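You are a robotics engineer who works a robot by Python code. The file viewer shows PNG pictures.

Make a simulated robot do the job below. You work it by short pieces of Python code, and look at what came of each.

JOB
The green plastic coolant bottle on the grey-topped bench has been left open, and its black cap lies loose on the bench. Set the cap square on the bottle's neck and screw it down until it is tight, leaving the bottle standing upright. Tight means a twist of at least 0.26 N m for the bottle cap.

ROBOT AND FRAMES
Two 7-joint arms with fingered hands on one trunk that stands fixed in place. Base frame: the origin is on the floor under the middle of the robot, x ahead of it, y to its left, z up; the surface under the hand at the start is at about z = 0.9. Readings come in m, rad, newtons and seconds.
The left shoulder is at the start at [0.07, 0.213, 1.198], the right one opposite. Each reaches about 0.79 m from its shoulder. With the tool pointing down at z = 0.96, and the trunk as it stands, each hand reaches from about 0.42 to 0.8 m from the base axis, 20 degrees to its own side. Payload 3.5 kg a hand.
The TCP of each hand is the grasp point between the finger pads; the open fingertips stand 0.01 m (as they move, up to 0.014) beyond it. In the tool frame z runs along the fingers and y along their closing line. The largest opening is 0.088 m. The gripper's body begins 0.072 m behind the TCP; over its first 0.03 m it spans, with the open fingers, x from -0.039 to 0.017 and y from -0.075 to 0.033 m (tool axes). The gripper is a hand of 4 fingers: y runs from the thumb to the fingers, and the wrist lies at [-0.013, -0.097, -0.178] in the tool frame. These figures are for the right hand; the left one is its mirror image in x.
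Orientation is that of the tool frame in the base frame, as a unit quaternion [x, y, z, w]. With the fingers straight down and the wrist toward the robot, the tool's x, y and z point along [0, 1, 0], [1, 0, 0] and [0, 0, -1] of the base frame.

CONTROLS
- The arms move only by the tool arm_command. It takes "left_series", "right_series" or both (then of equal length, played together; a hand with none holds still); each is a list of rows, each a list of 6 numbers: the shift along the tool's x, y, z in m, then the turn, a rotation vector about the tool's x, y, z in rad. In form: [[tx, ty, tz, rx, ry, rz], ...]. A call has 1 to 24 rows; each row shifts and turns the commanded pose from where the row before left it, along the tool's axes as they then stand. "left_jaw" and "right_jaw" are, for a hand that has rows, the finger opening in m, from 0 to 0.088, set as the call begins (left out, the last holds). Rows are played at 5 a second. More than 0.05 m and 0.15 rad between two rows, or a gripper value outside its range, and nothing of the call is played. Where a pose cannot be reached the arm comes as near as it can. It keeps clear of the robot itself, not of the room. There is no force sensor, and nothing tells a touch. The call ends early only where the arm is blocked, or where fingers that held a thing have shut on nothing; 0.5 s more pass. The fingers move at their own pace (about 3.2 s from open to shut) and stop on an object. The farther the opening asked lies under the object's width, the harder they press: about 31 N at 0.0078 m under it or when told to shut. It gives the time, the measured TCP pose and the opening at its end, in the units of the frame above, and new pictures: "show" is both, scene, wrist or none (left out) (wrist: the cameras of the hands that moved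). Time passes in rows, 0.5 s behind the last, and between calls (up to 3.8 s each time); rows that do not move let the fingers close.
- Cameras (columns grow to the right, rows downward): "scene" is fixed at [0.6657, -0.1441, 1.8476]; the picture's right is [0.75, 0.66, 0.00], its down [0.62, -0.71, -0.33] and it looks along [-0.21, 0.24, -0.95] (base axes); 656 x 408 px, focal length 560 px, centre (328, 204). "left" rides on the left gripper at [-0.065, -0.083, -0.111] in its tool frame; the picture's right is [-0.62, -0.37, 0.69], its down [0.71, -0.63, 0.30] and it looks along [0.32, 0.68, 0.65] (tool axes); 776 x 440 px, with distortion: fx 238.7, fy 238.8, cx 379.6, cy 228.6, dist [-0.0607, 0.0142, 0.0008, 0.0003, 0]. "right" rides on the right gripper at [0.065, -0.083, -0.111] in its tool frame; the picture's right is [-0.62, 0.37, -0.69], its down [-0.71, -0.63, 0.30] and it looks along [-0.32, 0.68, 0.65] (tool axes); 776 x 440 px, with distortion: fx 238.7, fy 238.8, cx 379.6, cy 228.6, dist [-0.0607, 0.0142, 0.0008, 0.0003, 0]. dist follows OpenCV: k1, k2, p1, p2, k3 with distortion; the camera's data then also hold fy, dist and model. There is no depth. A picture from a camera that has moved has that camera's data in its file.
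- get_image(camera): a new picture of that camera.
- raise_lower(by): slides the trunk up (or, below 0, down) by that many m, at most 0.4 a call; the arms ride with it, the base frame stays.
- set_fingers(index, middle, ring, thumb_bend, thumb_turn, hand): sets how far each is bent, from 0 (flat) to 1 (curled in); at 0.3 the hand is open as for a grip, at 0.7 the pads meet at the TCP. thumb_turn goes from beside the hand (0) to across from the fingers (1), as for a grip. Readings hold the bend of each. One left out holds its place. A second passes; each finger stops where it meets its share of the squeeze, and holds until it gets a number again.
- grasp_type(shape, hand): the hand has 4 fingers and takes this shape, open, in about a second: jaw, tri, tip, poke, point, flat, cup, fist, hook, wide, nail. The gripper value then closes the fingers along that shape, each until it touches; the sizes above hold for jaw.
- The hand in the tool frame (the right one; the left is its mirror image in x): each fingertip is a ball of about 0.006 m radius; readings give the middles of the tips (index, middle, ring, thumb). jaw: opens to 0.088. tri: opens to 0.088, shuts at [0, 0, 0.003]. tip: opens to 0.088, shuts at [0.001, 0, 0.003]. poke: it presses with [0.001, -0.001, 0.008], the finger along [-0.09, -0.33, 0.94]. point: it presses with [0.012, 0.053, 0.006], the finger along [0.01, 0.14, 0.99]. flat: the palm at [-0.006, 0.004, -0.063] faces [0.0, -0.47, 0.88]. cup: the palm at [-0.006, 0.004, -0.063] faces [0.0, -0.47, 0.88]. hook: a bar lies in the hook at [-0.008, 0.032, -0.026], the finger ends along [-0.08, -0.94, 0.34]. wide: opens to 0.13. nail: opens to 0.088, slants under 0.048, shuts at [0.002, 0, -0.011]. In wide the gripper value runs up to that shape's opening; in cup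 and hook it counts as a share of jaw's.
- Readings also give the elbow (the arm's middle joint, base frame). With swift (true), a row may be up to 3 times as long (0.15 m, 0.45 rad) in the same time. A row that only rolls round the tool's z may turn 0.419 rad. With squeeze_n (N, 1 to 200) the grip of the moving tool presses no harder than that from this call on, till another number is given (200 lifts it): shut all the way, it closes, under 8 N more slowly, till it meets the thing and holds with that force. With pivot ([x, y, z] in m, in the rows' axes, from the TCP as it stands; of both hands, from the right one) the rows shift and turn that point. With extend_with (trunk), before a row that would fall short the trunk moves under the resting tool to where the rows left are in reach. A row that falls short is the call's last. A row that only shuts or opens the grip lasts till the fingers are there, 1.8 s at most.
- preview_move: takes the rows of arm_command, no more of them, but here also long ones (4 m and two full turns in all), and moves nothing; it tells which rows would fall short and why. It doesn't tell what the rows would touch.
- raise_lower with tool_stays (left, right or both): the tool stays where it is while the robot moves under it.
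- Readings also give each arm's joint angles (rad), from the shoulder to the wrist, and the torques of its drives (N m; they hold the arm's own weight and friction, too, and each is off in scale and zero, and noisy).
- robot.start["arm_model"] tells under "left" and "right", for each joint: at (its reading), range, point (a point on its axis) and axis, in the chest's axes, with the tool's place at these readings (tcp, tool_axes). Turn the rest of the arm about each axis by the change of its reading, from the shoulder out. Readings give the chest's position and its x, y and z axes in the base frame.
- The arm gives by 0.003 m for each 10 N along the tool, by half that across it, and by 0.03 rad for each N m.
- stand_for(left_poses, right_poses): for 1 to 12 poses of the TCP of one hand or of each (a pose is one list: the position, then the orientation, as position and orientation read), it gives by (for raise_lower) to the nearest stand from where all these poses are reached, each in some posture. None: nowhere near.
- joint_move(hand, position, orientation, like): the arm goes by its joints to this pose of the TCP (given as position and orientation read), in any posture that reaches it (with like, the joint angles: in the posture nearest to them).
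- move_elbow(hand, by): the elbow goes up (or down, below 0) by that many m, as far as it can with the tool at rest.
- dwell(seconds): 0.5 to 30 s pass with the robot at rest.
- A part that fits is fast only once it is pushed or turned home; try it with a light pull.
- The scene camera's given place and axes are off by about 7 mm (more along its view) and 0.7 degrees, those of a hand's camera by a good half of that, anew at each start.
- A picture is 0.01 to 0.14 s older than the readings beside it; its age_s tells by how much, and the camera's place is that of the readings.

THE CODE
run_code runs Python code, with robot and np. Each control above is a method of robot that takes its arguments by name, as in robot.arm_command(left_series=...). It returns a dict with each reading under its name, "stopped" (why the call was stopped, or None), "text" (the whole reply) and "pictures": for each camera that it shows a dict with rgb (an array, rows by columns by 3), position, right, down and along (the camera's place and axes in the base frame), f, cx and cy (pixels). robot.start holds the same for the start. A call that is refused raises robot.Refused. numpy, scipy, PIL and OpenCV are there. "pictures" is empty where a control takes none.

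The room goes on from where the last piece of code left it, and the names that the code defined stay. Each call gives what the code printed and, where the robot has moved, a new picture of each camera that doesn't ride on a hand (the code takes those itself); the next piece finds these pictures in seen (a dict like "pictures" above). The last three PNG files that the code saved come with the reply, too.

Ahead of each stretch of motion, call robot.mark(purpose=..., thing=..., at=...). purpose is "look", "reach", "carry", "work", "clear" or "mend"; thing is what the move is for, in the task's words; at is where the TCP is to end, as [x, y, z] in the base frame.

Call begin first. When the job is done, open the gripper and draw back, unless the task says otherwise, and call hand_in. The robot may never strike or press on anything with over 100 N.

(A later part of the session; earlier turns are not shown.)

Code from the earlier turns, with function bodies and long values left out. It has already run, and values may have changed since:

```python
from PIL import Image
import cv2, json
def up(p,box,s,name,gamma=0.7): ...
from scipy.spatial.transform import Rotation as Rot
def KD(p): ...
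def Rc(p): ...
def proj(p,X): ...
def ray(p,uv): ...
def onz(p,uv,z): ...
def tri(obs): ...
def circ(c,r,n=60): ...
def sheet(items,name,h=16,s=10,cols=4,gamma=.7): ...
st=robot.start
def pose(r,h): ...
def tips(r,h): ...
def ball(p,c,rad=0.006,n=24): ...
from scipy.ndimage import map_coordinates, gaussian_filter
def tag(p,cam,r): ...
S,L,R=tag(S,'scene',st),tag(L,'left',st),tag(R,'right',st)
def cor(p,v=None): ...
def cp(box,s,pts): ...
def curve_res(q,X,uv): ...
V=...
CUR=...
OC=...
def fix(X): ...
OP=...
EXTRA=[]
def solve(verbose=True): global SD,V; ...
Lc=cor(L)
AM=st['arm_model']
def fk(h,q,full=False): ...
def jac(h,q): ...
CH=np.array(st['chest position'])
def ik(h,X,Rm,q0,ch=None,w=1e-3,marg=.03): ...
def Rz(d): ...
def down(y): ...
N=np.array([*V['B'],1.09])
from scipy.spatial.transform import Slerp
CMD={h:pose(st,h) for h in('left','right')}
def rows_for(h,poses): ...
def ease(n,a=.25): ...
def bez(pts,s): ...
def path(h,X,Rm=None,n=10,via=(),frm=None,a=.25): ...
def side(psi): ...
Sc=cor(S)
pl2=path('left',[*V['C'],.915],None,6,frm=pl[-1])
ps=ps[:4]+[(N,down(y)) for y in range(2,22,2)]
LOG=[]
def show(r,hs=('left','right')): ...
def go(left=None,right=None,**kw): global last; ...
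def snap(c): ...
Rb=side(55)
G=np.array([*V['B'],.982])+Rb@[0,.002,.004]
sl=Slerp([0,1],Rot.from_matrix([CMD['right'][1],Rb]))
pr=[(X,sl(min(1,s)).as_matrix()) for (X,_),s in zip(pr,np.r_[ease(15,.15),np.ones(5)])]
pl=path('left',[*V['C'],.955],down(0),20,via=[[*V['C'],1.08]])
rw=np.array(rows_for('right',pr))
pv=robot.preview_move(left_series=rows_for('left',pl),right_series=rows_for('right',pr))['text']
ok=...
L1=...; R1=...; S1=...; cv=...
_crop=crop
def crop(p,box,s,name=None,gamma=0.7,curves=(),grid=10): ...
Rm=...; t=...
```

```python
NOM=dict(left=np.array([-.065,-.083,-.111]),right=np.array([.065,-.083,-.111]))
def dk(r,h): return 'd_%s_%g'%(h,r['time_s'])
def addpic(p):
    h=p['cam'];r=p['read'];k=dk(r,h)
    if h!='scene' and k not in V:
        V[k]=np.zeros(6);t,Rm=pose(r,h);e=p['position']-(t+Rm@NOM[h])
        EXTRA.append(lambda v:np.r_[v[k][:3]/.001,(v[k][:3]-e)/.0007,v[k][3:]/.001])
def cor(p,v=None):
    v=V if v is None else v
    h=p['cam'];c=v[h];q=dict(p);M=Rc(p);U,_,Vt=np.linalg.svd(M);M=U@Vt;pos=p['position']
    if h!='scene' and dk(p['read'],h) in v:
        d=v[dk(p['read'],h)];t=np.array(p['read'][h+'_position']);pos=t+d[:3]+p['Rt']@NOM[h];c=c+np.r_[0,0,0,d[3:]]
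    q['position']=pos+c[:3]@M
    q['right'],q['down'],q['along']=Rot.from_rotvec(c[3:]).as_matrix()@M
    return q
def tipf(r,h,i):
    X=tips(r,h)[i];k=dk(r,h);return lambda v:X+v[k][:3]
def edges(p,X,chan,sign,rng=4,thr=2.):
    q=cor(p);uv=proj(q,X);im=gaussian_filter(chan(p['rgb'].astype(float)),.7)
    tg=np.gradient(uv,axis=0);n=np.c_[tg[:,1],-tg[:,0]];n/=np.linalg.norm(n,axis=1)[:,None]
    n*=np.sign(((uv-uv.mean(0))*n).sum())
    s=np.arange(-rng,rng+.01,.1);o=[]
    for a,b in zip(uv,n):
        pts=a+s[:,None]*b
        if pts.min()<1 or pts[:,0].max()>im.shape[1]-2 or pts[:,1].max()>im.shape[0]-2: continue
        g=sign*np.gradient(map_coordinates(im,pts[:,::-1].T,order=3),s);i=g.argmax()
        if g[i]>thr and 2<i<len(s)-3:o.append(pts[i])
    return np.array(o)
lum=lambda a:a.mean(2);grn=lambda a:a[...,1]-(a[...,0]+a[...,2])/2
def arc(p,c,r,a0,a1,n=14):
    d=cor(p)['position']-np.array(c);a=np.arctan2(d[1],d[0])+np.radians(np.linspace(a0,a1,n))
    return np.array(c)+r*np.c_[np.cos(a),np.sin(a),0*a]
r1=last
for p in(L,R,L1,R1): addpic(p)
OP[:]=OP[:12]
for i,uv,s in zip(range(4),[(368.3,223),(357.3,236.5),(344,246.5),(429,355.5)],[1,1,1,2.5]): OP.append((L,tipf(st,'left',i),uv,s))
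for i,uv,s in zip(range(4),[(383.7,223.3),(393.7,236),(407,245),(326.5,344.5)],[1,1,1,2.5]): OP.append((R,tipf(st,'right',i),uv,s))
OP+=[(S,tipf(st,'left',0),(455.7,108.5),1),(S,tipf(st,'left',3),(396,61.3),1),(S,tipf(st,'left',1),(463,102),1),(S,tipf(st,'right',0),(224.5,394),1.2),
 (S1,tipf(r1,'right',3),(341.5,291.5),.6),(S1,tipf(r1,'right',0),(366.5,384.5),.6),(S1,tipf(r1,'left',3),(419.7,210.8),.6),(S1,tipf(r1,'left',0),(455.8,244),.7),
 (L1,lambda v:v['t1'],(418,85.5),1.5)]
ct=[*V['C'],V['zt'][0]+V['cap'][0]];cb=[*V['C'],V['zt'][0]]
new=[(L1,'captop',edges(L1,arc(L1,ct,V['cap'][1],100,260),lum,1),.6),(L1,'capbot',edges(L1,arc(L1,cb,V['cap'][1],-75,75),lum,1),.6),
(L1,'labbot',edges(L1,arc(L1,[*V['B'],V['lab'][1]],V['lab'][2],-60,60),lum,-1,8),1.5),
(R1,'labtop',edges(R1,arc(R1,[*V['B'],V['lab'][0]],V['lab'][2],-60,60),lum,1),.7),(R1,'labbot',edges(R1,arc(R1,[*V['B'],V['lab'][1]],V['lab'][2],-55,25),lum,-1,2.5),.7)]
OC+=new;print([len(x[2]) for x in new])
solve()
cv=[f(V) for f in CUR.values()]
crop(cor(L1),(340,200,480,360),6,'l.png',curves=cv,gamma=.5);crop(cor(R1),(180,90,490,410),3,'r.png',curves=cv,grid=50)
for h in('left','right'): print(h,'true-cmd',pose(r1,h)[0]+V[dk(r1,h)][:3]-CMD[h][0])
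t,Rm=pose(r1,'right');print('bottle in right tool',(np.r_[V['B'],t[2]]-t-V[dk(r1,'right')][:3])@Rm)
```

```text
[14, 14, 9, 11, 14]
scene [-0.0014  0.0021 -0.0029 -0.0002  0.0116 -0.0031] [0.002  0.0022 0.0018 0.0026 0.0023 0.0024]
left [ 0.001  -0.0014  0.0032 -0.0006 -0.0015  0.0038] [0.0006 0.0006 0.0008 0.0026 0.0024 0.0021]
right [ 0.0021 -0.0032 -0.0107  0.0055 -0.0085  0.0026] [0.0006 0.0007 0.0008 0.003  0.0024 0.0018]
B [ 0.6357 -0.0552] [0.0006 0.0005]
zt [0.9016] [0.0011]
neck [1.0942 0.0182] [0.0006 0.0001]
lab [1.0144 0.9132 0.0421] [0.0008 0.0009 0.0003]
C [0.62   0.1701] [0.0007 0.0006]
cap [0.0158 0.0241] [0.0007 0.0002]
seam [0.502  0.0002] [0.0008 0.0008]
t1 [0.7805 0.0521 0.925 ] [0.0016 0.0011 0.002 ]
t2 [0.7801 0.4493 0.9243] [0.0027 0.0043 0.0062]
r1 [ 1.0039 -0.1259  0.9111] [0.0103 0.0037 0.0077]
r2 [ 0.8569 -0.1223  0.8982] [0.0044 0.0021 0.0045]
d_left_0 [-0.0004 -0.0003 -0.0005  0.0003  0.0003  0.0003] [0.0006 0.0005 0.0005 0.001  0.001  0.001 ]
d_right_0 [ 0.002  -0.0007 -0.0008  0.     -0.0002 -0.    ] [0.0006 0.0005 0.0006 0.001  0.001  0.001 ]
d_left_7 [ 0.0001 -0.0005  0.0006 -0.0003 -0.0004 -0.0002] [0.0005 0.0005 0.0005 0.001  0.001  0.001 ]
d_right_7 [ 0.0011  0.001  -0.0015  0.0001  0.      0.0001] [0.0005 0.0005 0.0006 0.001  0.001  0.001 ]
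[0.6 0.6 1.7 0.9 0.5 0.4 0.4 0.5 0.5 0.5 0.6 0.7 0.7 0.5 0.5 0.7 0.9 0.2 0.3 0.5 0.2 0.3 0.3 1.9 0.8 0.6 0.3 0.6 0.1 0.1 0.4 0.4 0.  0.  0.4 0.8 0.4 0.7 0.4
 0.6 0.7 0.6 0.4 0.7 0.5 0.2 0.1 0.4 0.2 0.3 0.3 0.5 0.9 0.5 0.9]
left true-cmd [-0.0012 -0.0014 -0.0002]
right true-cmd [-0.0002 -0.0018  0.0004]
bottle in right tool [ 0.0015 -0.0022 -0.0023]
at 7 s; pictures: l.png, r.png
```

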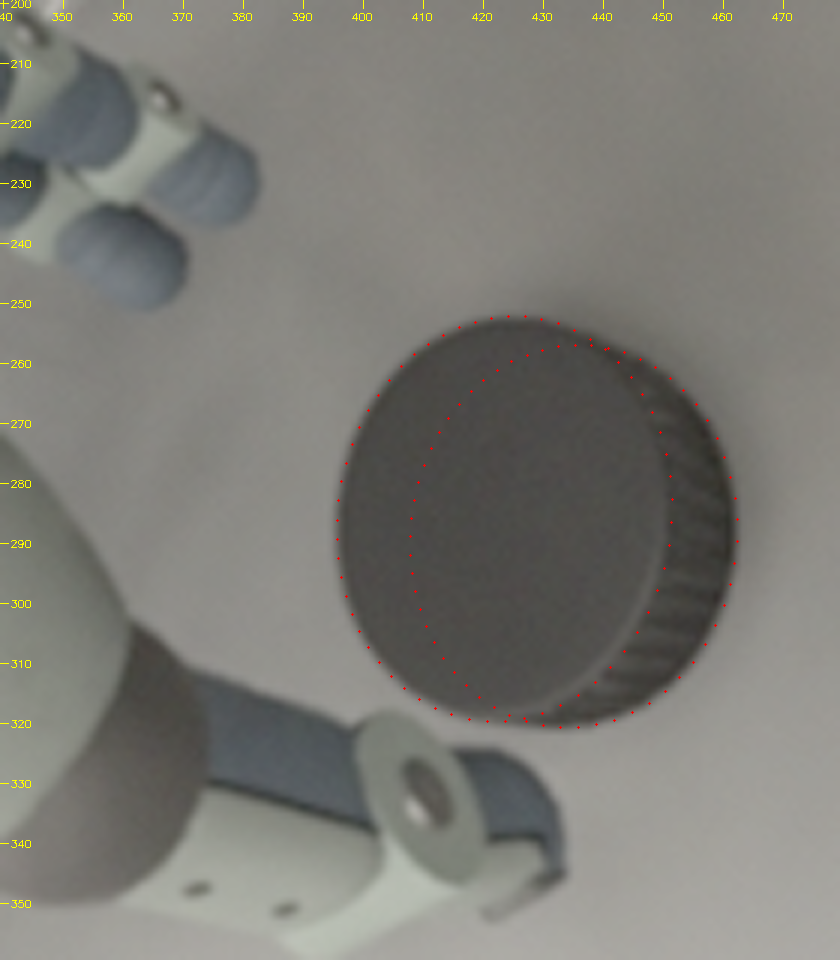

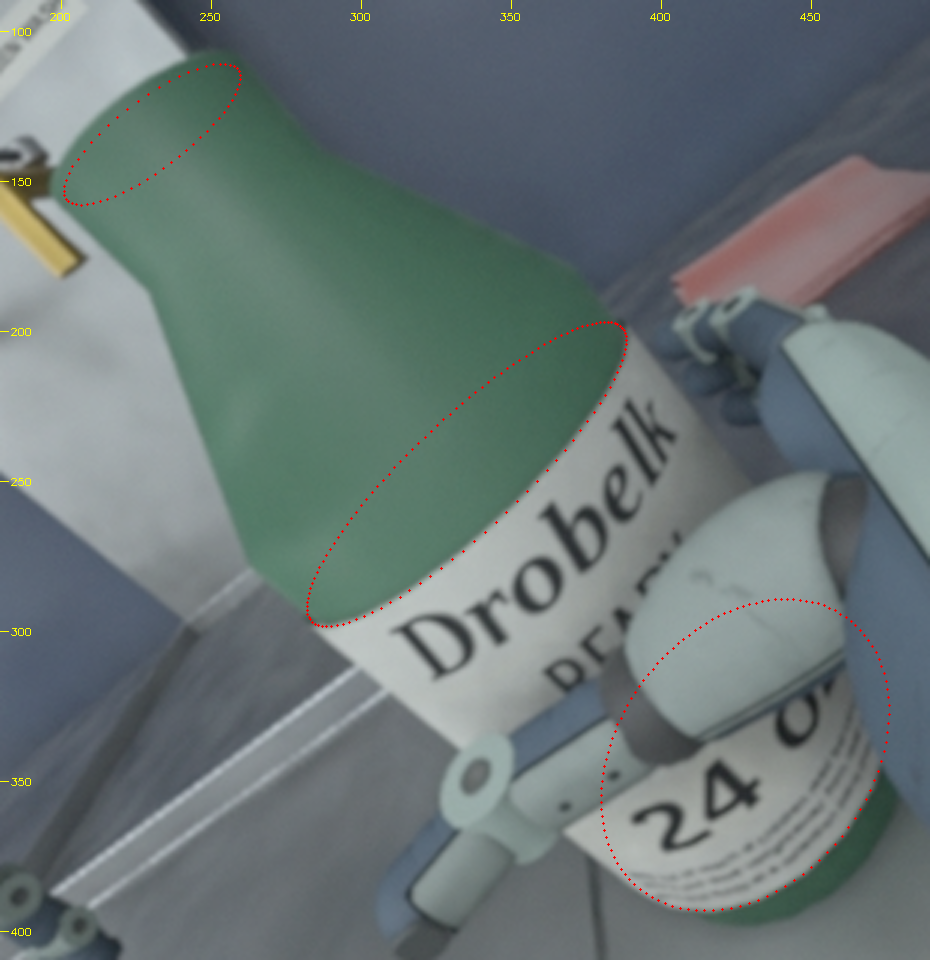

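```python
g=[0.6209,0.1712,0.9137]
robot.mark(purpose='reach',thing='black cap (the right hand closes on the bottle)',at=g)
go(path('left',g,None,6),[CMD['right']]*6,right_jaw=.07,squeeze_n=22)
r2=go([CMD['left']],left_jaw=.036,squeeze_n=20);show(r2,['right'])
L2,R2,S2=snap('left'),snap('right'),snap('scene')
crop(cor(L2),(320,190,480,360),6,'l.png',curves=cv,gamma=.5);crop(cor(R2),(100,90,500,440),3,'r.png',curves=cv,grid=50)
crop(cor(S2),(280,170,490,408),5,'s.png',curves=cv);
```

```text
t 8.7 stopped None chest [0.0053, 0.0001, 1.1988]
left [0.619  0.1691 0.9144] err mm [-1.9 -2.1  0.7] rot err [ 0.0014  0.0014 -0.    ] w 0.0677 bend [0.39, 0.39, 0.95, 0.39, 0.99]
  tips [[-0.0067, 0.0399, 0.0028], [0.0073, 0.0402, 0.0034], [0.0215, -0.0065, -0.0456], [0.0002, -0.0401, 0.0031]]
  q [1.927, 0.401, 0.747, 1.51, 0.621, 0.218, -0.456] tau [16.05, -1.43, 4.89, -3.47, -0.43, 0.35, 0.27]
right [ 0.6379 -0.0558  0.984 ] err mm [-1.2 -3.   2. ] rot err [-0.0044 -0.0007  0.0034] w 0.081 bend [0.38, 0.37, 0.37, 0.35, 0.98]
  tips [[0.0048, 0.0419, 0.0031], [-0.0085, 0.0416, 0.0022], [-0.023, 0.0413, -0.0003], [0.0, -0.0479, 0.0017]]
  q [1.389, 0.485, 0.833, 1.517, -0.941, 0.717, -0.169] tau [10.88, 0.57, 5.27, 0.18, -1.36, -0.14, -0.02]
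{"left joints allow a turn about the tool's z of": [1.745, -1.222], "right joints allow a turn about the tool's z of": [3.316, -1.047]}
t 10.2 stopped None chest [0.0054, 0.0002, 1.199]
left [0.619  0.1691 0.9146] err mm [-1.9 -2.1  0.9] rot err [ 0.0014  0.0014 -0.    ] w 0.0386 bend [0.52, 0.52, 0.98, 0.55, 1.0]
  tips [[-0.0075, 0.0262, 0.0027], [0.0069, 0.0264, 0.0031], [0.0205, -0.0056, -0.0494], [-0.0008, -0.0281, 0.0019]]
  q [1.929, 0.403, 0.747, 1.511, 0.623, 0.218, -0.454] tau [15.92, -1.88, 4.91, -3.82, -0.43, 0.3, 0.27]
right [ 0.638  -0.0557  0.9839] err mm [-1.1 -2.9  1.9] rot err [-0.0038  0.0012  0.004 ] w 0.0728 bend [0.38, 0.38, 0.39, 0.36, 0.98]
  tips [[0.0052, 0.0414, 0.0034], [-0.0088, 0.0409, 0.004], [-0.0233, 0.0402, 0.0002], [0.0002, -0.0491, 0.0012]]
  q [1.389, 0.487, 0.833, 1.518, -0.937, 0.717, -0.169] tau [10.5, 0.16, 5.17, 0.25, -1.41, -0.49, 0.03]
{"left joints allow a turn about the tool's z of": [1.745, -1.222]}
t 10.2 stopped None chest [0.0054, 0.0002, 1.199]
right [ 0.638  -0.0557  0.9839] err mm [-1.1 -2.9  1.9] rot err [-0.0038  0.0012  0.004 ] w 0.0728 bend [0.38, 0.38, 0.39, 0.36, 0.98]
  tips [[0.0052, 0.0414, 0.0034], [-0.0088, 0.0409, 0.004], [-0.0233, 0.0402, 0.0002], [0.0002, -0.0491, 0.0012]]
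  q [1.389, 0.487, 0.833, 1.518, -0.937, 0.717, -0.169] tau [10.5, 0.16, 5.17, 0.25, -1.41, -0.49, 0.03]
{"left joints allow a turn about the tool's z of": [1.745, -1.222]}
at 10 s; pictures: scene, l.png, r.png, s.png
```

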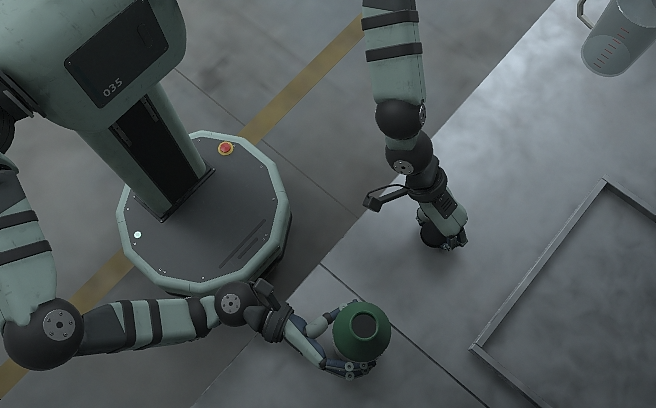

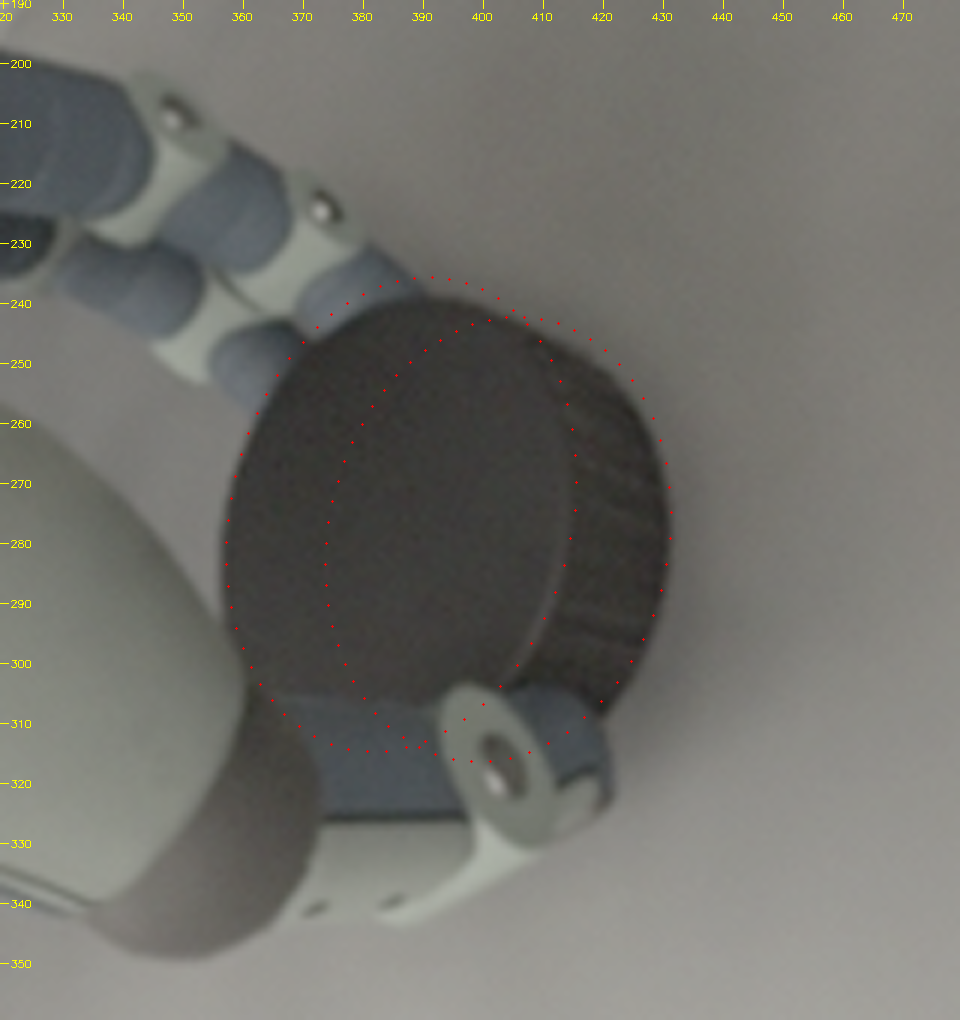

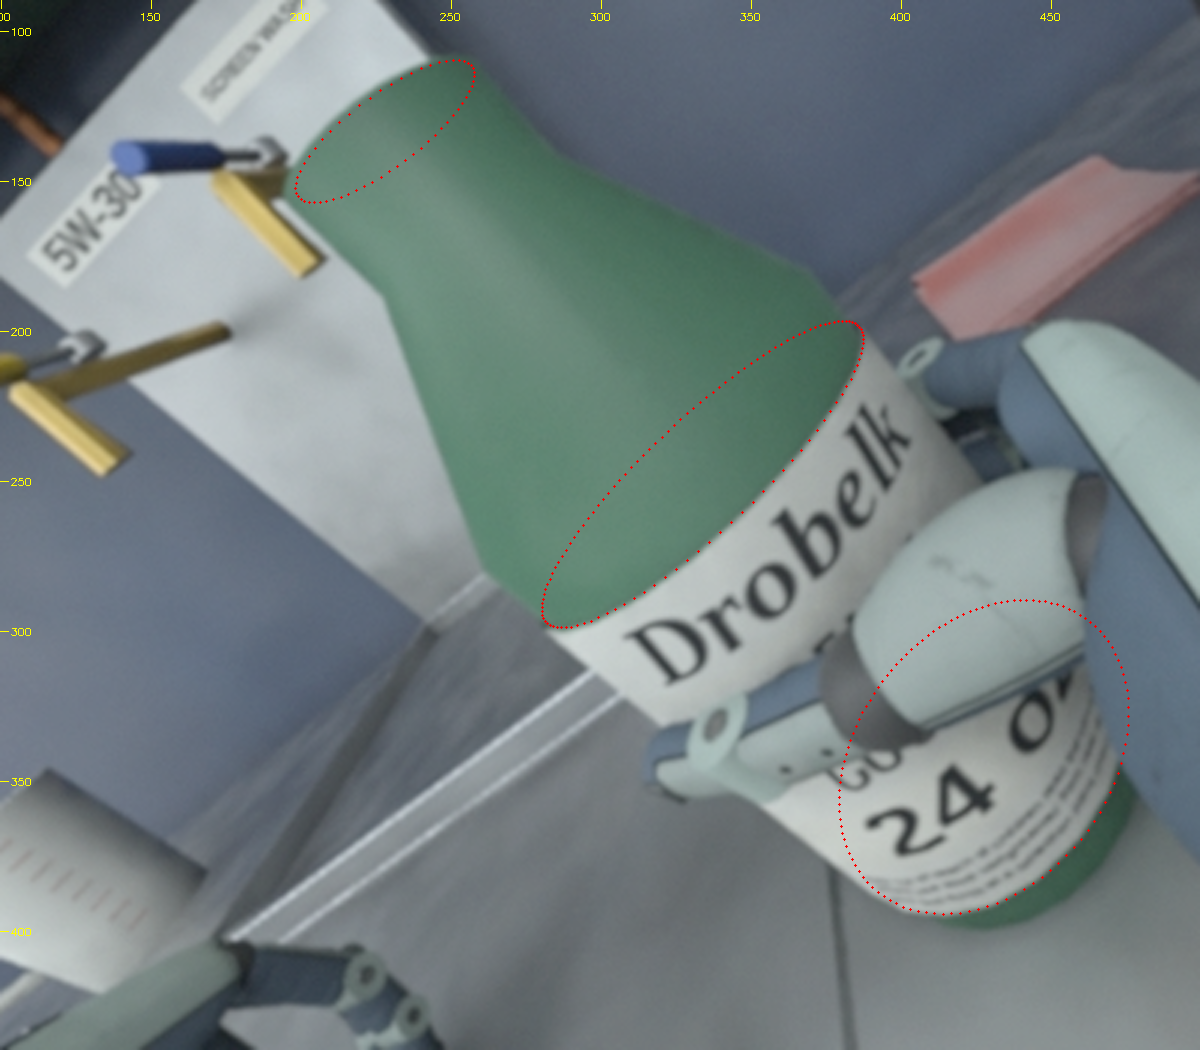

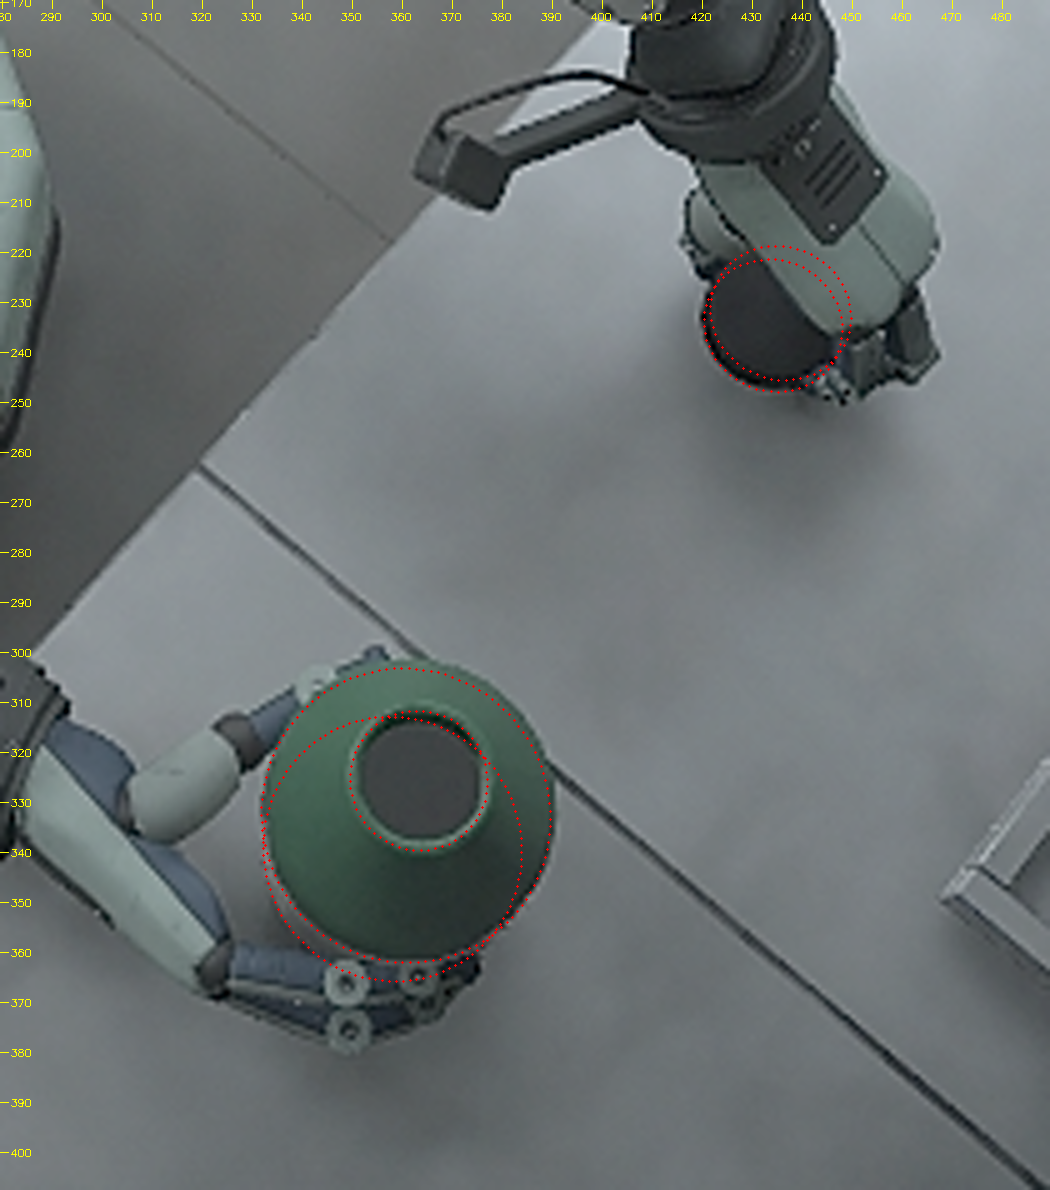

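```python
H=np.array([V['B'][0]+.0015,V['B'][1]+.0025,1.121])
pl=path('left',H,down(3),16,via=[[.621,.171,1.09],[.633,.0,1.175]])
for X,Q in pl: print(X,round(np.linalg.norm(X[:2]-V['B']),3))
pv=robot.preview_move(left_series=rows_for('left',pl))['text'];print(pv)
if 'every row is in reach' in pv:
    robot.mark(purpose='carry',thing='black cap',at=[float(H[0]),float(H[1]),1.095])
    r3=go(pl);show(r3,['right'])
    L3,R3,S3=snap('left'),snap('right'),snap('scene')
    crop(cor(L3),(320,190,520,380),5,'l.png',curves=cv[:3],gamma=.5);crop(cor(R3),(100,20,320,220),5,'r.png',curves=cv[:3],gamma=.5)
```

```text
[0.6209 0.1711 0.9192] 0.227
[0.621  0.1703 0.9353] 0.226
[0.6212 0.1669 0.9608] 0.223
[0.6219 0.1582 0.994 ] 0.214
[0.6229 0.1435 1.0281] 0.199
[0.6242 0.1248 1.0578] 0.18
[0.6258 0.1029 1.0831] 0.158
[0.6275 0.0789 1.1037] 0.134
[0.6293 0.0539 1.1196] 0.109
[0.6311 0.0287 1.1304] 0.084
[0.6329 0.0045 1.1362] 0.06
[ 0.6346 -0.0178  1.1366] 0.037
[ 0.6359 -0.035   1.1326] 0.02
[ 0.6367 -0.0455  1.127 ] 0.01
[ 0.6371 -0.051   1.1226] 0.004
[ 0.6372 -0.0527  1.121 ] 0.003
every row is in reach
left fingertips at the last pose, as now bent (base frame): [[0.662, -0.06, 1.118], [0.661, -0.045, 1.118], [0.629, -0.033, 1.171], [0.608, -0.055, 1.119]]
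t 14.6 stopped None chest [0.0043, -0.0014, 1.1979]
left [ 0.6363 -0.0544  1.1216] err mm [-0.9 -1.7  0.6] rot err [-0.0015  0.0014  0.0014] w 0.0397 bend [0.52, 0.52, 1.0, 0.51, 1.0]
  tips [[-0.0067, 0.0254, 0.0039], [0.0069, 0.0253, 0.0028], [0.0209, -0.0038, -0.0554], [0.0002, -0.029, 0.0034]]
  q [2.142, -0.335, 0.873, 0.735, 1.059, -0.412, -0.325] tau [15.31, 2.4, 1.82, -6.21, -0.27, 0.28, 0.28]
right [ 0.6395 -0.0551  0.9817] err mm [ 0.4 -2.3 -0.3] rot err [-0.0038  0.0012  0.004 ] w 0.0731 bend [0.38, 0.38, 0.39, 0.36, 0.98]
  tips [[0.0052, 0.0414, 0.0034], [-0.0087, 0.0411, 0.0035], [-0.0233, 0.0402, 0.0002], [-0.0001, -0.0497, 0.0005]]
  q [1.388, 0.485, 0.833, 1.517, -0.937, 0.717, -0.169] tau [10.62, 1.16, 5.11, -0.08, -1.5, -0.12, 0.04]
{"left joints allow a turn about the tool's z of": [1.396, 0.0]}
t 14.6 stopped None chest [0.0043, -0.0014, 1.1979]
right [ 0.6395 -0.0551  0.9817] err mm [ 0.4 -2.3 -0.3] rot err [-0.0038  0.0012  0.004 ] w 0.0731 bend [0.38, 0.38, 0.39, 0.36, 0.98]
  tips [[0.0052, 0.0414, 0.0034], [-0.0087, 0.0411, 0.0035], [-0.0233, 0.0402, 0.0002], [-0.0001, -0.0497, 0.0005]]
  q [1.388, 0.485, 0.833, 1.517, -0.937, 0.717, -0.169] tau [10.62, 1.16, 5.11, -0.08, -1.5, -0.12, 0.04]
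{"left joints allow a turn about the tool's z of": [1.396, 0.0]}
at 15 s; pictures: scene, l.png, r.png
```

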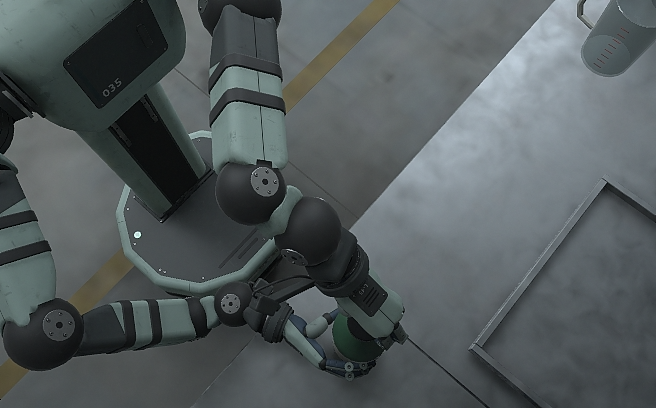

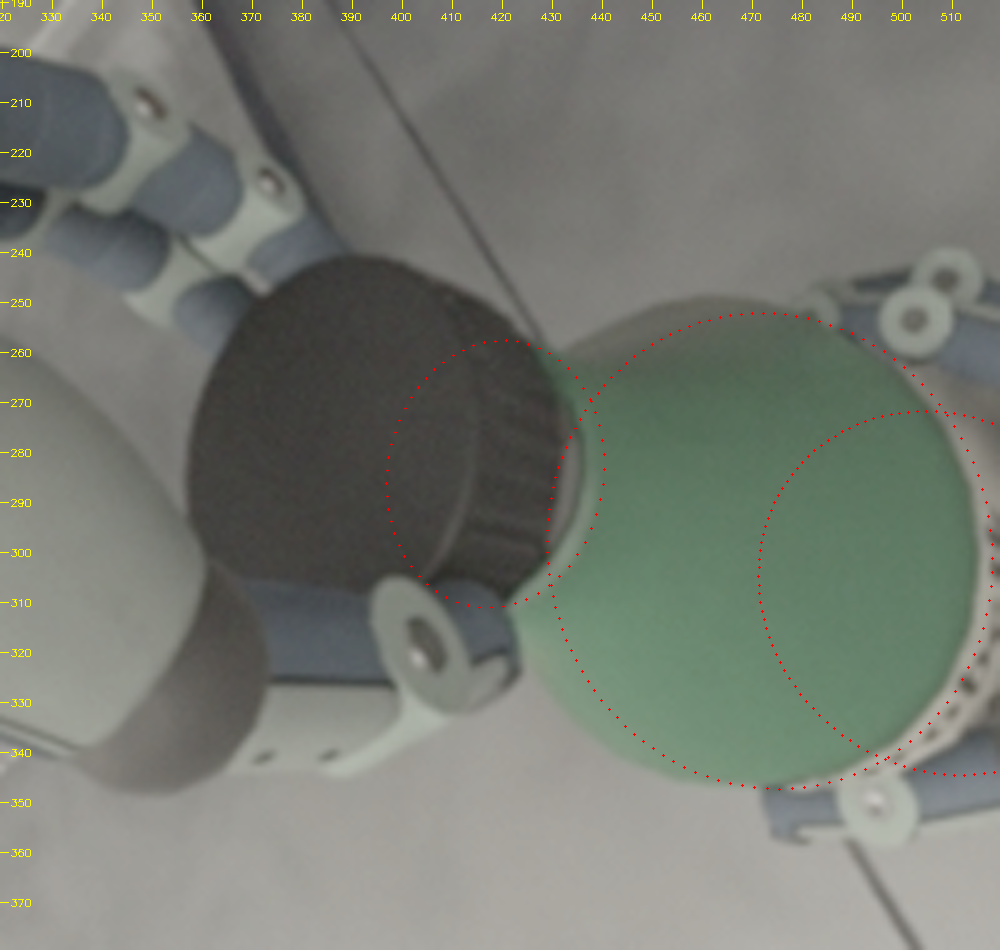

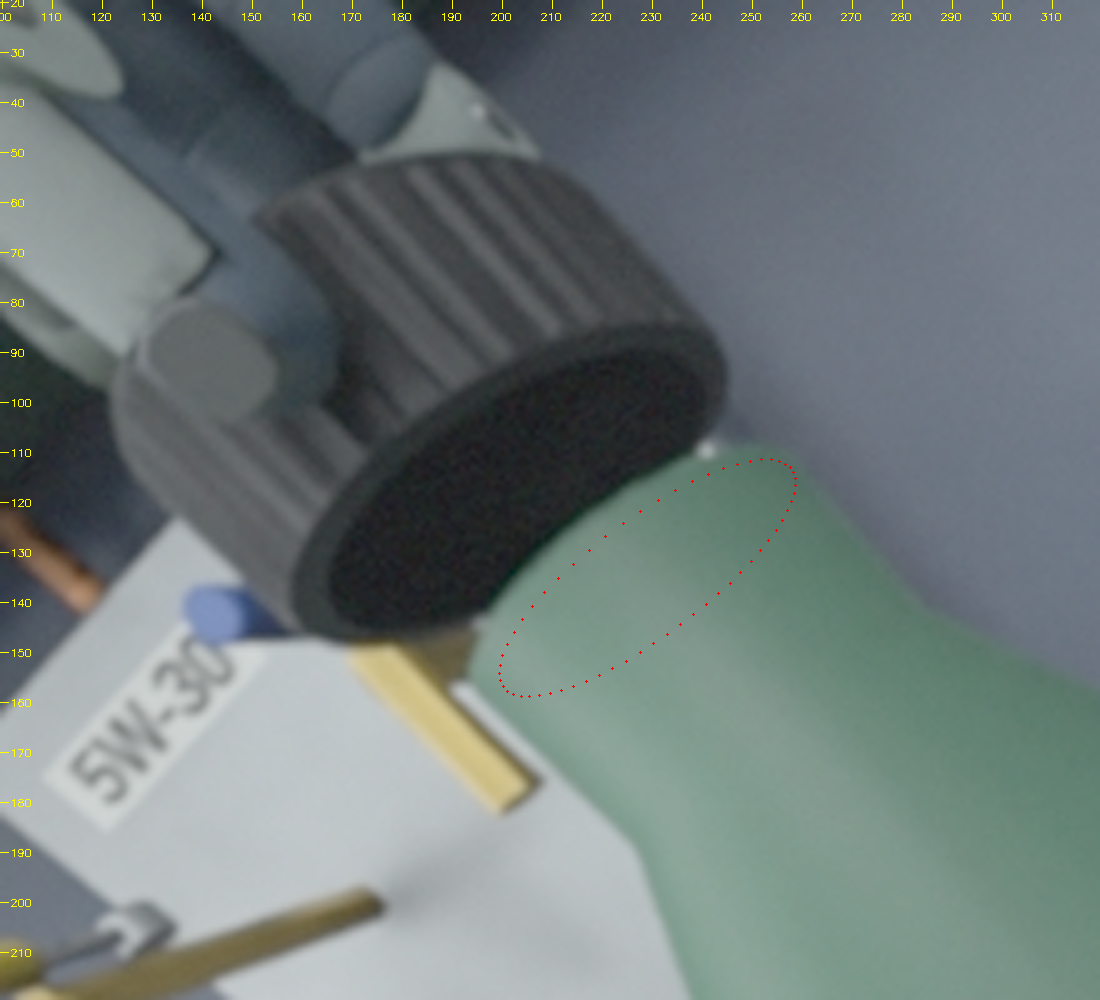

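```python
for p in(L3,R3): addpic(p)
def tcirc(ps,dz,r,n=90):
    Q=Rot.from_rotvec([ps[3],ps[4],0]).as_matrix();return np.array(ps[:3])+circ([0,0,dz],r,n)@Q.T
def bps(v,k='B3'): return [v[k][0],v[k][1],v['neck'][0]+v[k][2],v[k][3],v[k][4]]
V['B3']=np.r_[V['B']+[.0005,.001],0,0,0];V['C3']=np.array([.635,-.054,1.1085,0,0]);V['rr']=np.array([.0205,.0198,0.])
EXTRA.append(lambda v:np.r_[v['B3'][2]/.0003,v['B3'][3:]/.004,(v['rr'][2]+.0003)/.0005])
bxR=(100,20);bxL=(320,190)
OC3=[(R3,lambda v:tcirc(v['C3'],0,v['rr'][0]),cp(bxR,5,[(329,585),(342,535),(385,478),(450,423),(520,383),(590,357),(650,350),(692,364),(705,395),(692,438),(345,617),(390,628),(440,622)]),.5),
(R3,lambda v:tcirc(v['C3'],0,v['cap'][1]),cp(bxR,5,[(293,590),(315,530),(365,467),(430,410),(510,362),(590,332),(650,323),(700,335),(727,380),(720,420),(310,632),(370,645),(420,641)]),.6),
(R3,lambda v:tcirc(v['C3'],v['cap'][0],v['cap'][1]),cp(bxR,5,[(262,208),(320,178),(390,160),(460,152),(520,158),(110,400)]),.8),
(R3,lambda v:tcirc(bps(v),v['rr'][2],v['rr'][1]),cp(bxR,5,[(468,665),(480,625),(520,572),(570,527),(630,485),(680,460),(740,444),(775,448)]),.5),
(R3,lambda v:tcirc(bps(v),v['lab'][0]-v['neck'][0],v['lab'][2]),edges(R3,arc(R3,[*V['B'],V['lab'][0]],V['lab'][2],-60,60),lum,1),.6),
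(R3,lambda v:tcirc(bps(v),v['lab'][1]-v['neck'][0],v['lab'][2]),edges(R3,arc(R3,[*V['B'],V['lab'][1]],V['lab'][2],-55,25),lum,-1,2.5),.6),
(L3,lambda v:tcirc(bps(v),v['lab'][0]-v['neck'][0],v['lab'][2]),edges(L3,arc(L3,[*V['B'],V['lab'][0]],V['lab'][2],-60,60),grn,-1,5,1),.7),
(L3,lambda v:tcirc(bps(v),0,v['neck'][1]),cp(bxL,5,[(594,440),(594,480),(582,520),(562,556),(535,588)]),.6),
(S2,lambda v:tcirc(bps(v),0,v['neck'][1]),cp((280,170),5,[(349,778),(368,728),(418,707),(468,727),(488,778),(468,828),(418,847),(369,828)]),.5),
(L3,lambda v:tcirc(v['C3'],v['cap'][0],v['cap'][1]),cp(bxL,5,[(195,535),(187,470),(200,390),(232,330),(280,283),(340,256),(395,258)]),.5),
(L3,lambda v:tcirc(v['C3'],0,v['cap'][1]),cp(bxL,5,[(500,315),(535,355),(557,410),(562,470),(553,525),(522,585)]),.5)]
OC+=OC3
solve()
def ov(k='C3'): return [tcirc(V[k],0,V['rr'][0],60),tcirc(V[k],0,V['cap'][1],60),tcirc(V[k],V['cap'][0],V['cap'][1],60),tcirc(bps(V),V['rr'][2],V['rr'][1],60),tcirc(bps(V),V['lab'][0]-V['neck'][0],V['lab'][2])]
crop(cor(L3),(320,190,520,380),5,'l.png',curves=ov(),gamma=.5);crop(cor(R3),(100,20,320,220),5,'r.png',curves=ov()+[tcirc(bps(V),-.02,V['rr'][1],60)],gamma=.5)
print('cap - neck',V['C3'][:3]-bps(V)[:3])
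```

```text
scene [-0.0019  0.0022 -0.0028 -0.0001  0.011  -0.0035] [0.0018 0.0021 0.0017 0.0025 0.0022 0.0023]
left [ 0.0012 -0.0013  0.0026 -0.0007 -0.0012  0.0051] [0.0005 0.0006 0.0007 0.0023 0.0023 0.002 ]
right [ 0.0022 -0.0029 -0.01    0.0044 -0.0086  0.0032] [0.0005 0.0006 0.0006 0.0027 0.0022 0.0016]
B [ 0.6358 -0.0554] [0.0005 0.0004]
zt [0.9003] [0.0009]
neck [1.0945 0.0183] [0.0006 0.0001]
lab [1.0143 0.9137 0.0419] [0.0006 0.0008 0.0002]
C [0.6202 0.1701] [0.0006 0.0006]
cap [0.0174 0.0239] [0.0002 0.0001]
seam [ 0.502 -0.   ] [0.0008 0.0007]
t1 [0.7805 0.0519 0.9256] [0.0016 0.001  0.0019]
t2 [0.7805 0.4498 0.9237] [0.0027 0.0043 0.0062]
r1 [ 1.0035 -0.1256  0.9122] [0.0102 0.0037 0.0076]
r2 [ 0.8568 -0.1222  0.8991] [0.0043 0.0021 0.0044]
d_left_0 [-0.0003 -0.0002 -0.0006  0.0002  0.0007  0.0002] [0.0005 0.0005 0.0005 0.0009 0.001  0.001 ]
d_right_0 [ 0.0019 -0.0006 -0.0004 -0.0002 -0.0001  0.0001] [0.0006 0.0005 0.0006 0.001  0.001  0.001 ]
d_left_7 [ 0.0003 -0.0005  0.0009 -0.0004 -0.0002 -0.0002] [0.0005 0.0004 0.0005 0.001  0.001  0.001 ]
d_right_7 [ 0.0012  0.0009 -0.0014  0.0001  0.      0.    ] [0.0005 0.0004 0.0005 0.001  0.001  0.001 ]
d_left_14.6 [-0.0003  0.0004 -0.0001  0.0002 -0.0005  0.0001] [0.0005 0.0005 0.0005 0.001  0.001  0.001 ]
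d_right_14.6 [ 0.0005  0.0002  0.0004  0.0001 -0.0001 -0.    ] [0.0005 0.0004 0.0005 0.001  0.001  0.001 ]
B3 [ 0.6353 -0.0547  0.0001  0.0024 -0.0047] [0.0005 0.0004 0.0003 0.0024 0.0025]
C3 [ 0.6361 -0.0518  1.1065  0.0197  0.0073] [0.0006 0.0004 0.0006 0.0043 0.0054]
rr [0.0208 0.019  0.0003] [0.0001 0.0003 0.0005]
[0.6 0.6 1.6 0.9 0.5 0.5 0.5 0.5 0.5 0.4 0.6 0.8 1.3 0.6 0.6 0.7 0.8 0.1 0.5 0.5 0.1 0.3 0.4 0.6 0.9 0.4 0.3 0.3 0.5 0.8 0.4 0.8 0.7 0.1 1.4 0.6 0.6 0.3 0.6
 0.1 0.1 0.4 0.4 0.1 0.1 0.3 0.9 0.3 0.9 0.4 0.6 0.7 0.4 0.4 0.8 0.5 0.2 0.1 0.4 0.2 0.2 0.3 0.6 1.  0.4 0.9 0.5 0.3 0.9]
cap - neck [0.0007 0.0028 0.0118]
at 15 s; pictures: l.png, r.png
```

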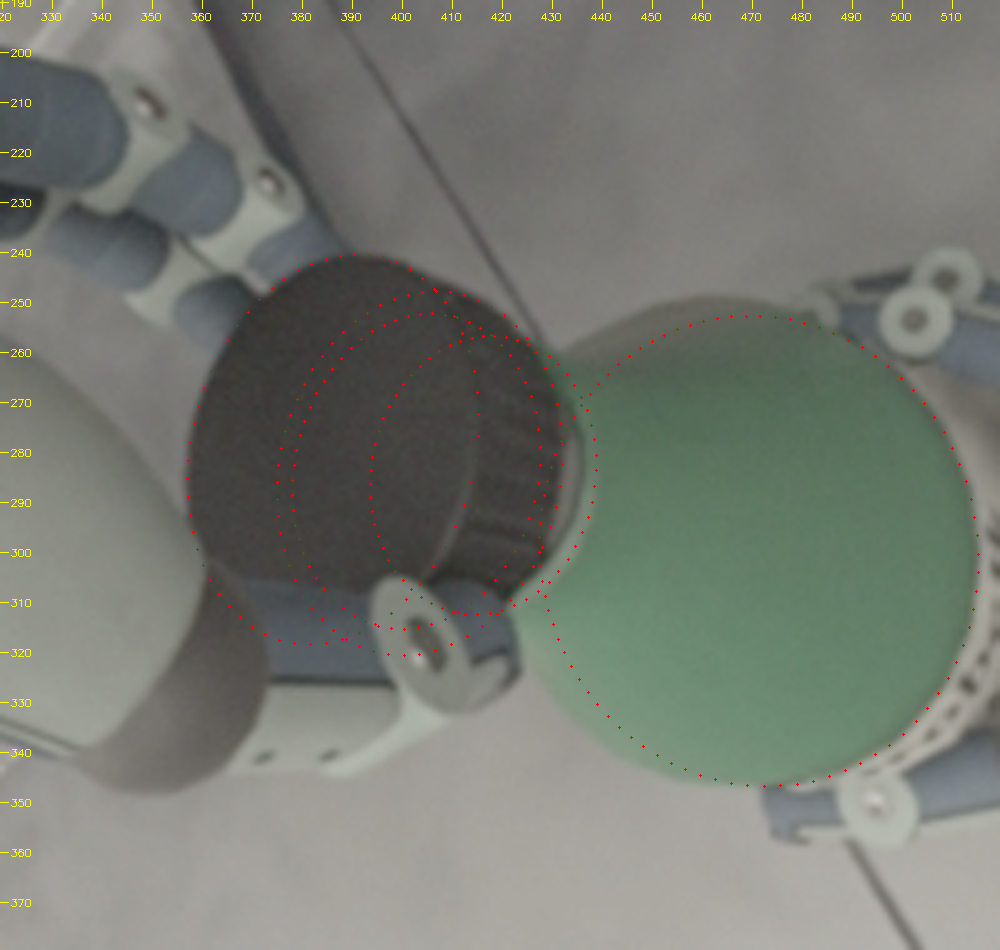

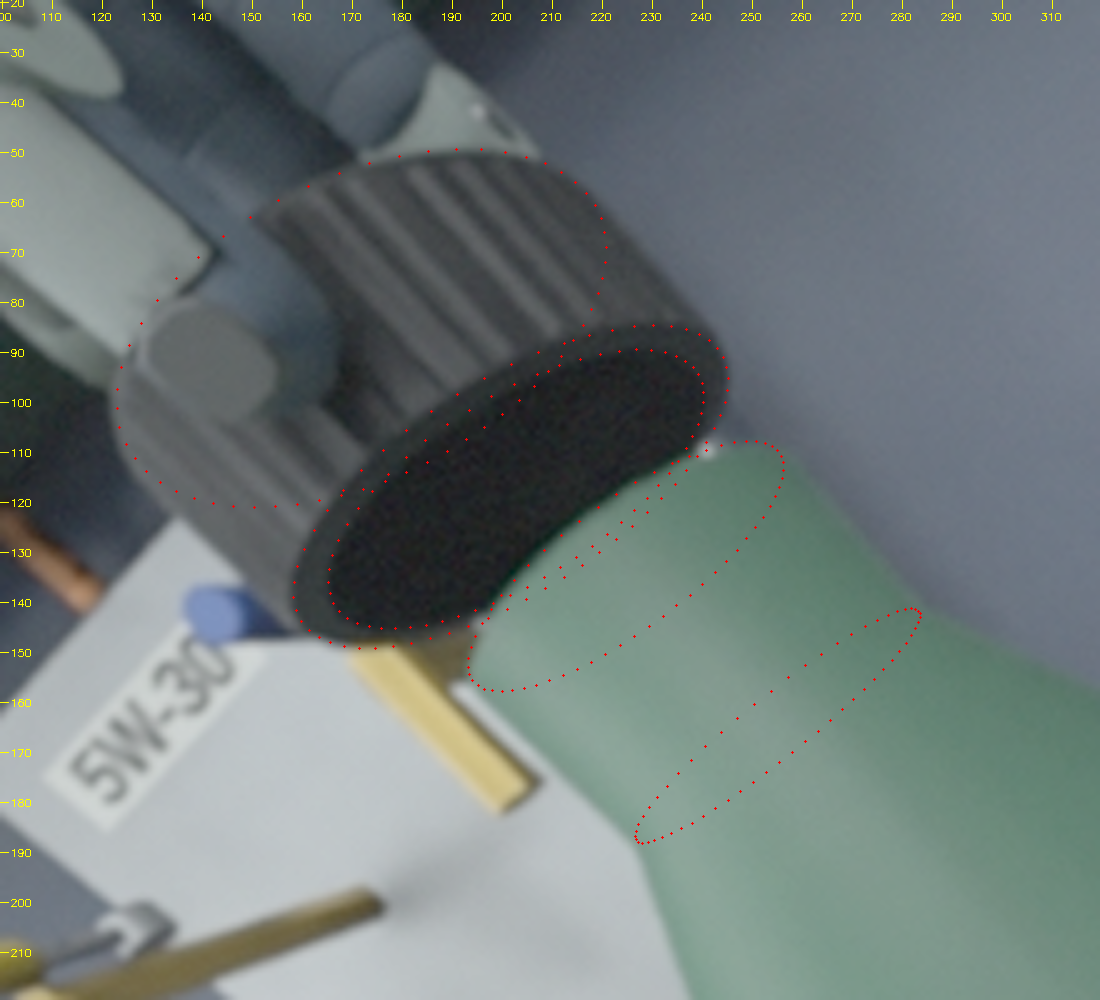

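```python
def linedge(p,a,b,chan,n=8,rng=3):
    a=np.array(a,float);b=np.array(b,float);d=(b-a)/np.linalg.norm(b-a);nn=np.array([d[1],-d[0]])
    im=gaussian_filter(chan(p['rgb'].astype(float)),.8);s=np.arange(-rng,rng+.01,.1);o=[]
    for t in np.linspace(0,1,n):
        pts=a+t*(b-a)+s[:,None]*nn
        pr=sum(map_coordinates(im,(pts+k*d)[:,::-1].T,order=3) for k in(-1,0,1))
        o.append(pts[np.abs(np.gradient(pr)).argmax()])
    return np.array(o)
def axdist(q,ps,uv):
    ax=Rot.from_rotvec([ps[3],ps[4],0]).apply([0,0,1]);n=np.cross(ray(q,uv),ax);n/=np.linalg.norm(n,axis=1)[:,None]
    return np.abs(n@(np.array(ps[:3])-q['position']))
nl=linedge(R3,*cp(bxR,5,[(500,713),(620,830)]),grn);nr=linedge(R3,*cp(bxR,5,[(810,480),(905,588)]),grn)
cl=linedge(R3,*cp(bxR,5,[(190,528),(235,573)]),lum,5);cr=linedge(R3,*cp(bxR,5,[(600,207),(700,320)]),lum)
V['rr']=np.r_[V['rr'][:3],.0197]
EXTRA.append(lambda v:(axdist(cor(R3,v),bps(v),np.r_[nl,nr])-v['rr'][3])/.0002)
EXTRA.append(lambda v:(axdist(cor(R3,v),v['C3'],np.r_[cl,cr])-v['cap'][1])/.0003)
solve(False)
for k in('B3','C3','rr','cap','neck','d_left_14.6','left','right'):print(k,V[k],SD[k])
print([axdist(cor(R3),bps(V),u).mean() for u in(nl,nr)],[axdist(cor(R3),V['C3'],u).mean() for u in(cl,cr)])
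print('cap - neck',V['C3'][:3]-bps(V)[:3])
t,Rm=pose(r3,'left');print('cap in tool',(V['C3'][:3]-t-V['d_left_14.6'][:3])@Rm)
def rect(p,c,half=.045,n=900,name=None,gamma=.5,curves=()):
    q=cor(p);d=np.array(c)-q['position'];d[2]=0;d/=np.linalg.norm(d);rt=np.cross(d,[0,0,1])
    s=np.linspace(-half,half,n);a,b=np.meshgrid(s,s)
    X=np.array(c)+a[...,None]*rt-b[...,None]*np.array([0,0,1.])
    uv=proj(q,X.reshape(-1,3)).reshape(n,n,2).astype(np.float32)
    im=cv2.remap(p['rgb'],uv[...,0],uv[...,1],cv2.INTER_CUBIC);im=((im/255.)**gamma*255).astype(np.uint8).copy()
    for k in range(-40,41,10):
        x=int((k/1000+half)/2/half*n);cv2.line(im,(x,n-12),(x,n),(255,255,0));cv2.line(im,(0,x),(12,x),(255,255,0));cv2.putText(im,str(-k),(14,x+4),0,.4,(255,255,0))
    if name: Image.fromarray(im).save(name)
    return im
rect(R3,bps(V)[:3],name='r.png');
```

```text
B3 [ 0.635  -0.0548  0.0002  0.0029 -0.0066] [0.0005 0.0004 0.0003 0.0023 0.0026]
C3 [ 0.636  -0.0518  1.1064  0.02    0.0005] [0.0006 0.0004 0.0006 0.0041 0.0052]
rr [0.0208 0.0188 0.0002 0.0195] [0.0001 0.0003 0.0004 0.0001]
cap [0.017  0.0242] [0.0002 0.0001]
neck [1.0946 0.0183] [0.0006 0.0001]
d_left_14.6 [-0.0003  0.0004 -0.0002  0.0002 -0.0003  0.    ] [0.0005 0.0005 0.0005 0.001  0.001  0.001 ]
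left [ 0.0016 -0.0014  0.0021 -0.0004  0.0005  0.0051] [0.0005 0.0006 0.0007 0.0023 0.0022 0.002 ]
right [ 0.0017 -0.0032 -0.01    0.0057 -0.0106  0.0035] [0.0005 0.0006 0.0006 0.0027 0.0022 0.0016]
[np.float64(0.019477132148079286), np.float64(0.019485252047983147)] [np.float64(0.024656168185096583), np.float64(0.024460456427672764)]
cap - neck [0.001  0.003  0.0116]
cap in tool [0.0022 0.0001 0.015 ]
at 15 s; pictures: r.png
```

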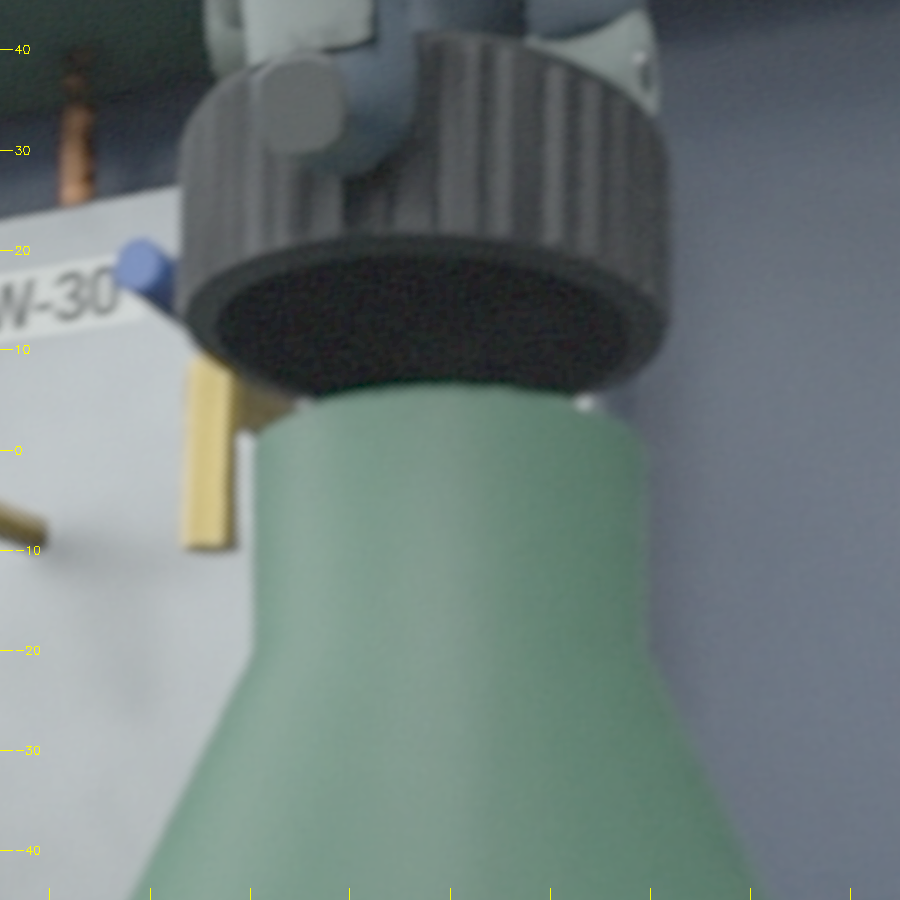

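```python
X=CMD['left'][0]+[-.0009,-.0029,-.0105]
r4=go(path('left',X,None,4,via=[X+[0,0,.006]]))
L4,R4=snap('left'),snap('right')
NK=np.array(bps(V)[:3])
R4f=dict(R3,rgb=R4['rgb'])
rect(R4f,NK,name='r.png');crop(cor(L4),(320,190,520,380),5,'l.png',curves=ov()[3:],gamma=.5);
print(L4['position']-L3['position'],R4['position']-R3['position'])
```

```text
t 15.7 stopped None chest [0.0043, -0.0015, 1.1979]
left [ 0.6351 -0.0565  1.1103] err mm [-1.2 -0.9 -0.2] rot err [0.0014 0.0015 0.0014] w 0.0398 bend [0.52, 0.52, 1.0, 0.5, 1.0]
  tips [[-0.0067, 0.0254, 0.0039], [0.0069, 0.0253, 0.0028], [0.0209, -0.0038, -0.0554], [0.0002, -0.029, 0.0034]]
  q [2.129, -0.328, 0.885, 0.766, 1.052, -0.377, -0.304] tau [15.36, 3.35, 2.29, -5.69, -0.3, 0.4, 0.28]
right [ 0.6395 -0.0551  0.9817] err mm [ 0.4 -2.3 -0.3] rot err [-0.0038  0.0012  0.004 ] w 0.0731 bend [0.38, 0.38, 0.39, 0.36, 0.98]
  tips [[0.0052, 0.0414, 0.0034], [-0.0087, 0.0411, 0.0035], [-0.0233, 0.0402, 0.0002], [-0.0001, -0.0497, 0.0005]]
  q [1.389, 0.485, 0.833, 1.517, -0.937, 0.717, -0.169] tau [10.56, 0.95, 5.11, -0.12, -1.53, -0.02, 0.02]
{"left joints allow a turn about the tool's z of": [1.396, 0.0]}
[-0.002  -0.0034 -0.0111] [0. 0. 0.]
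at 16 s; pictures: scene, r.png, l.png
```

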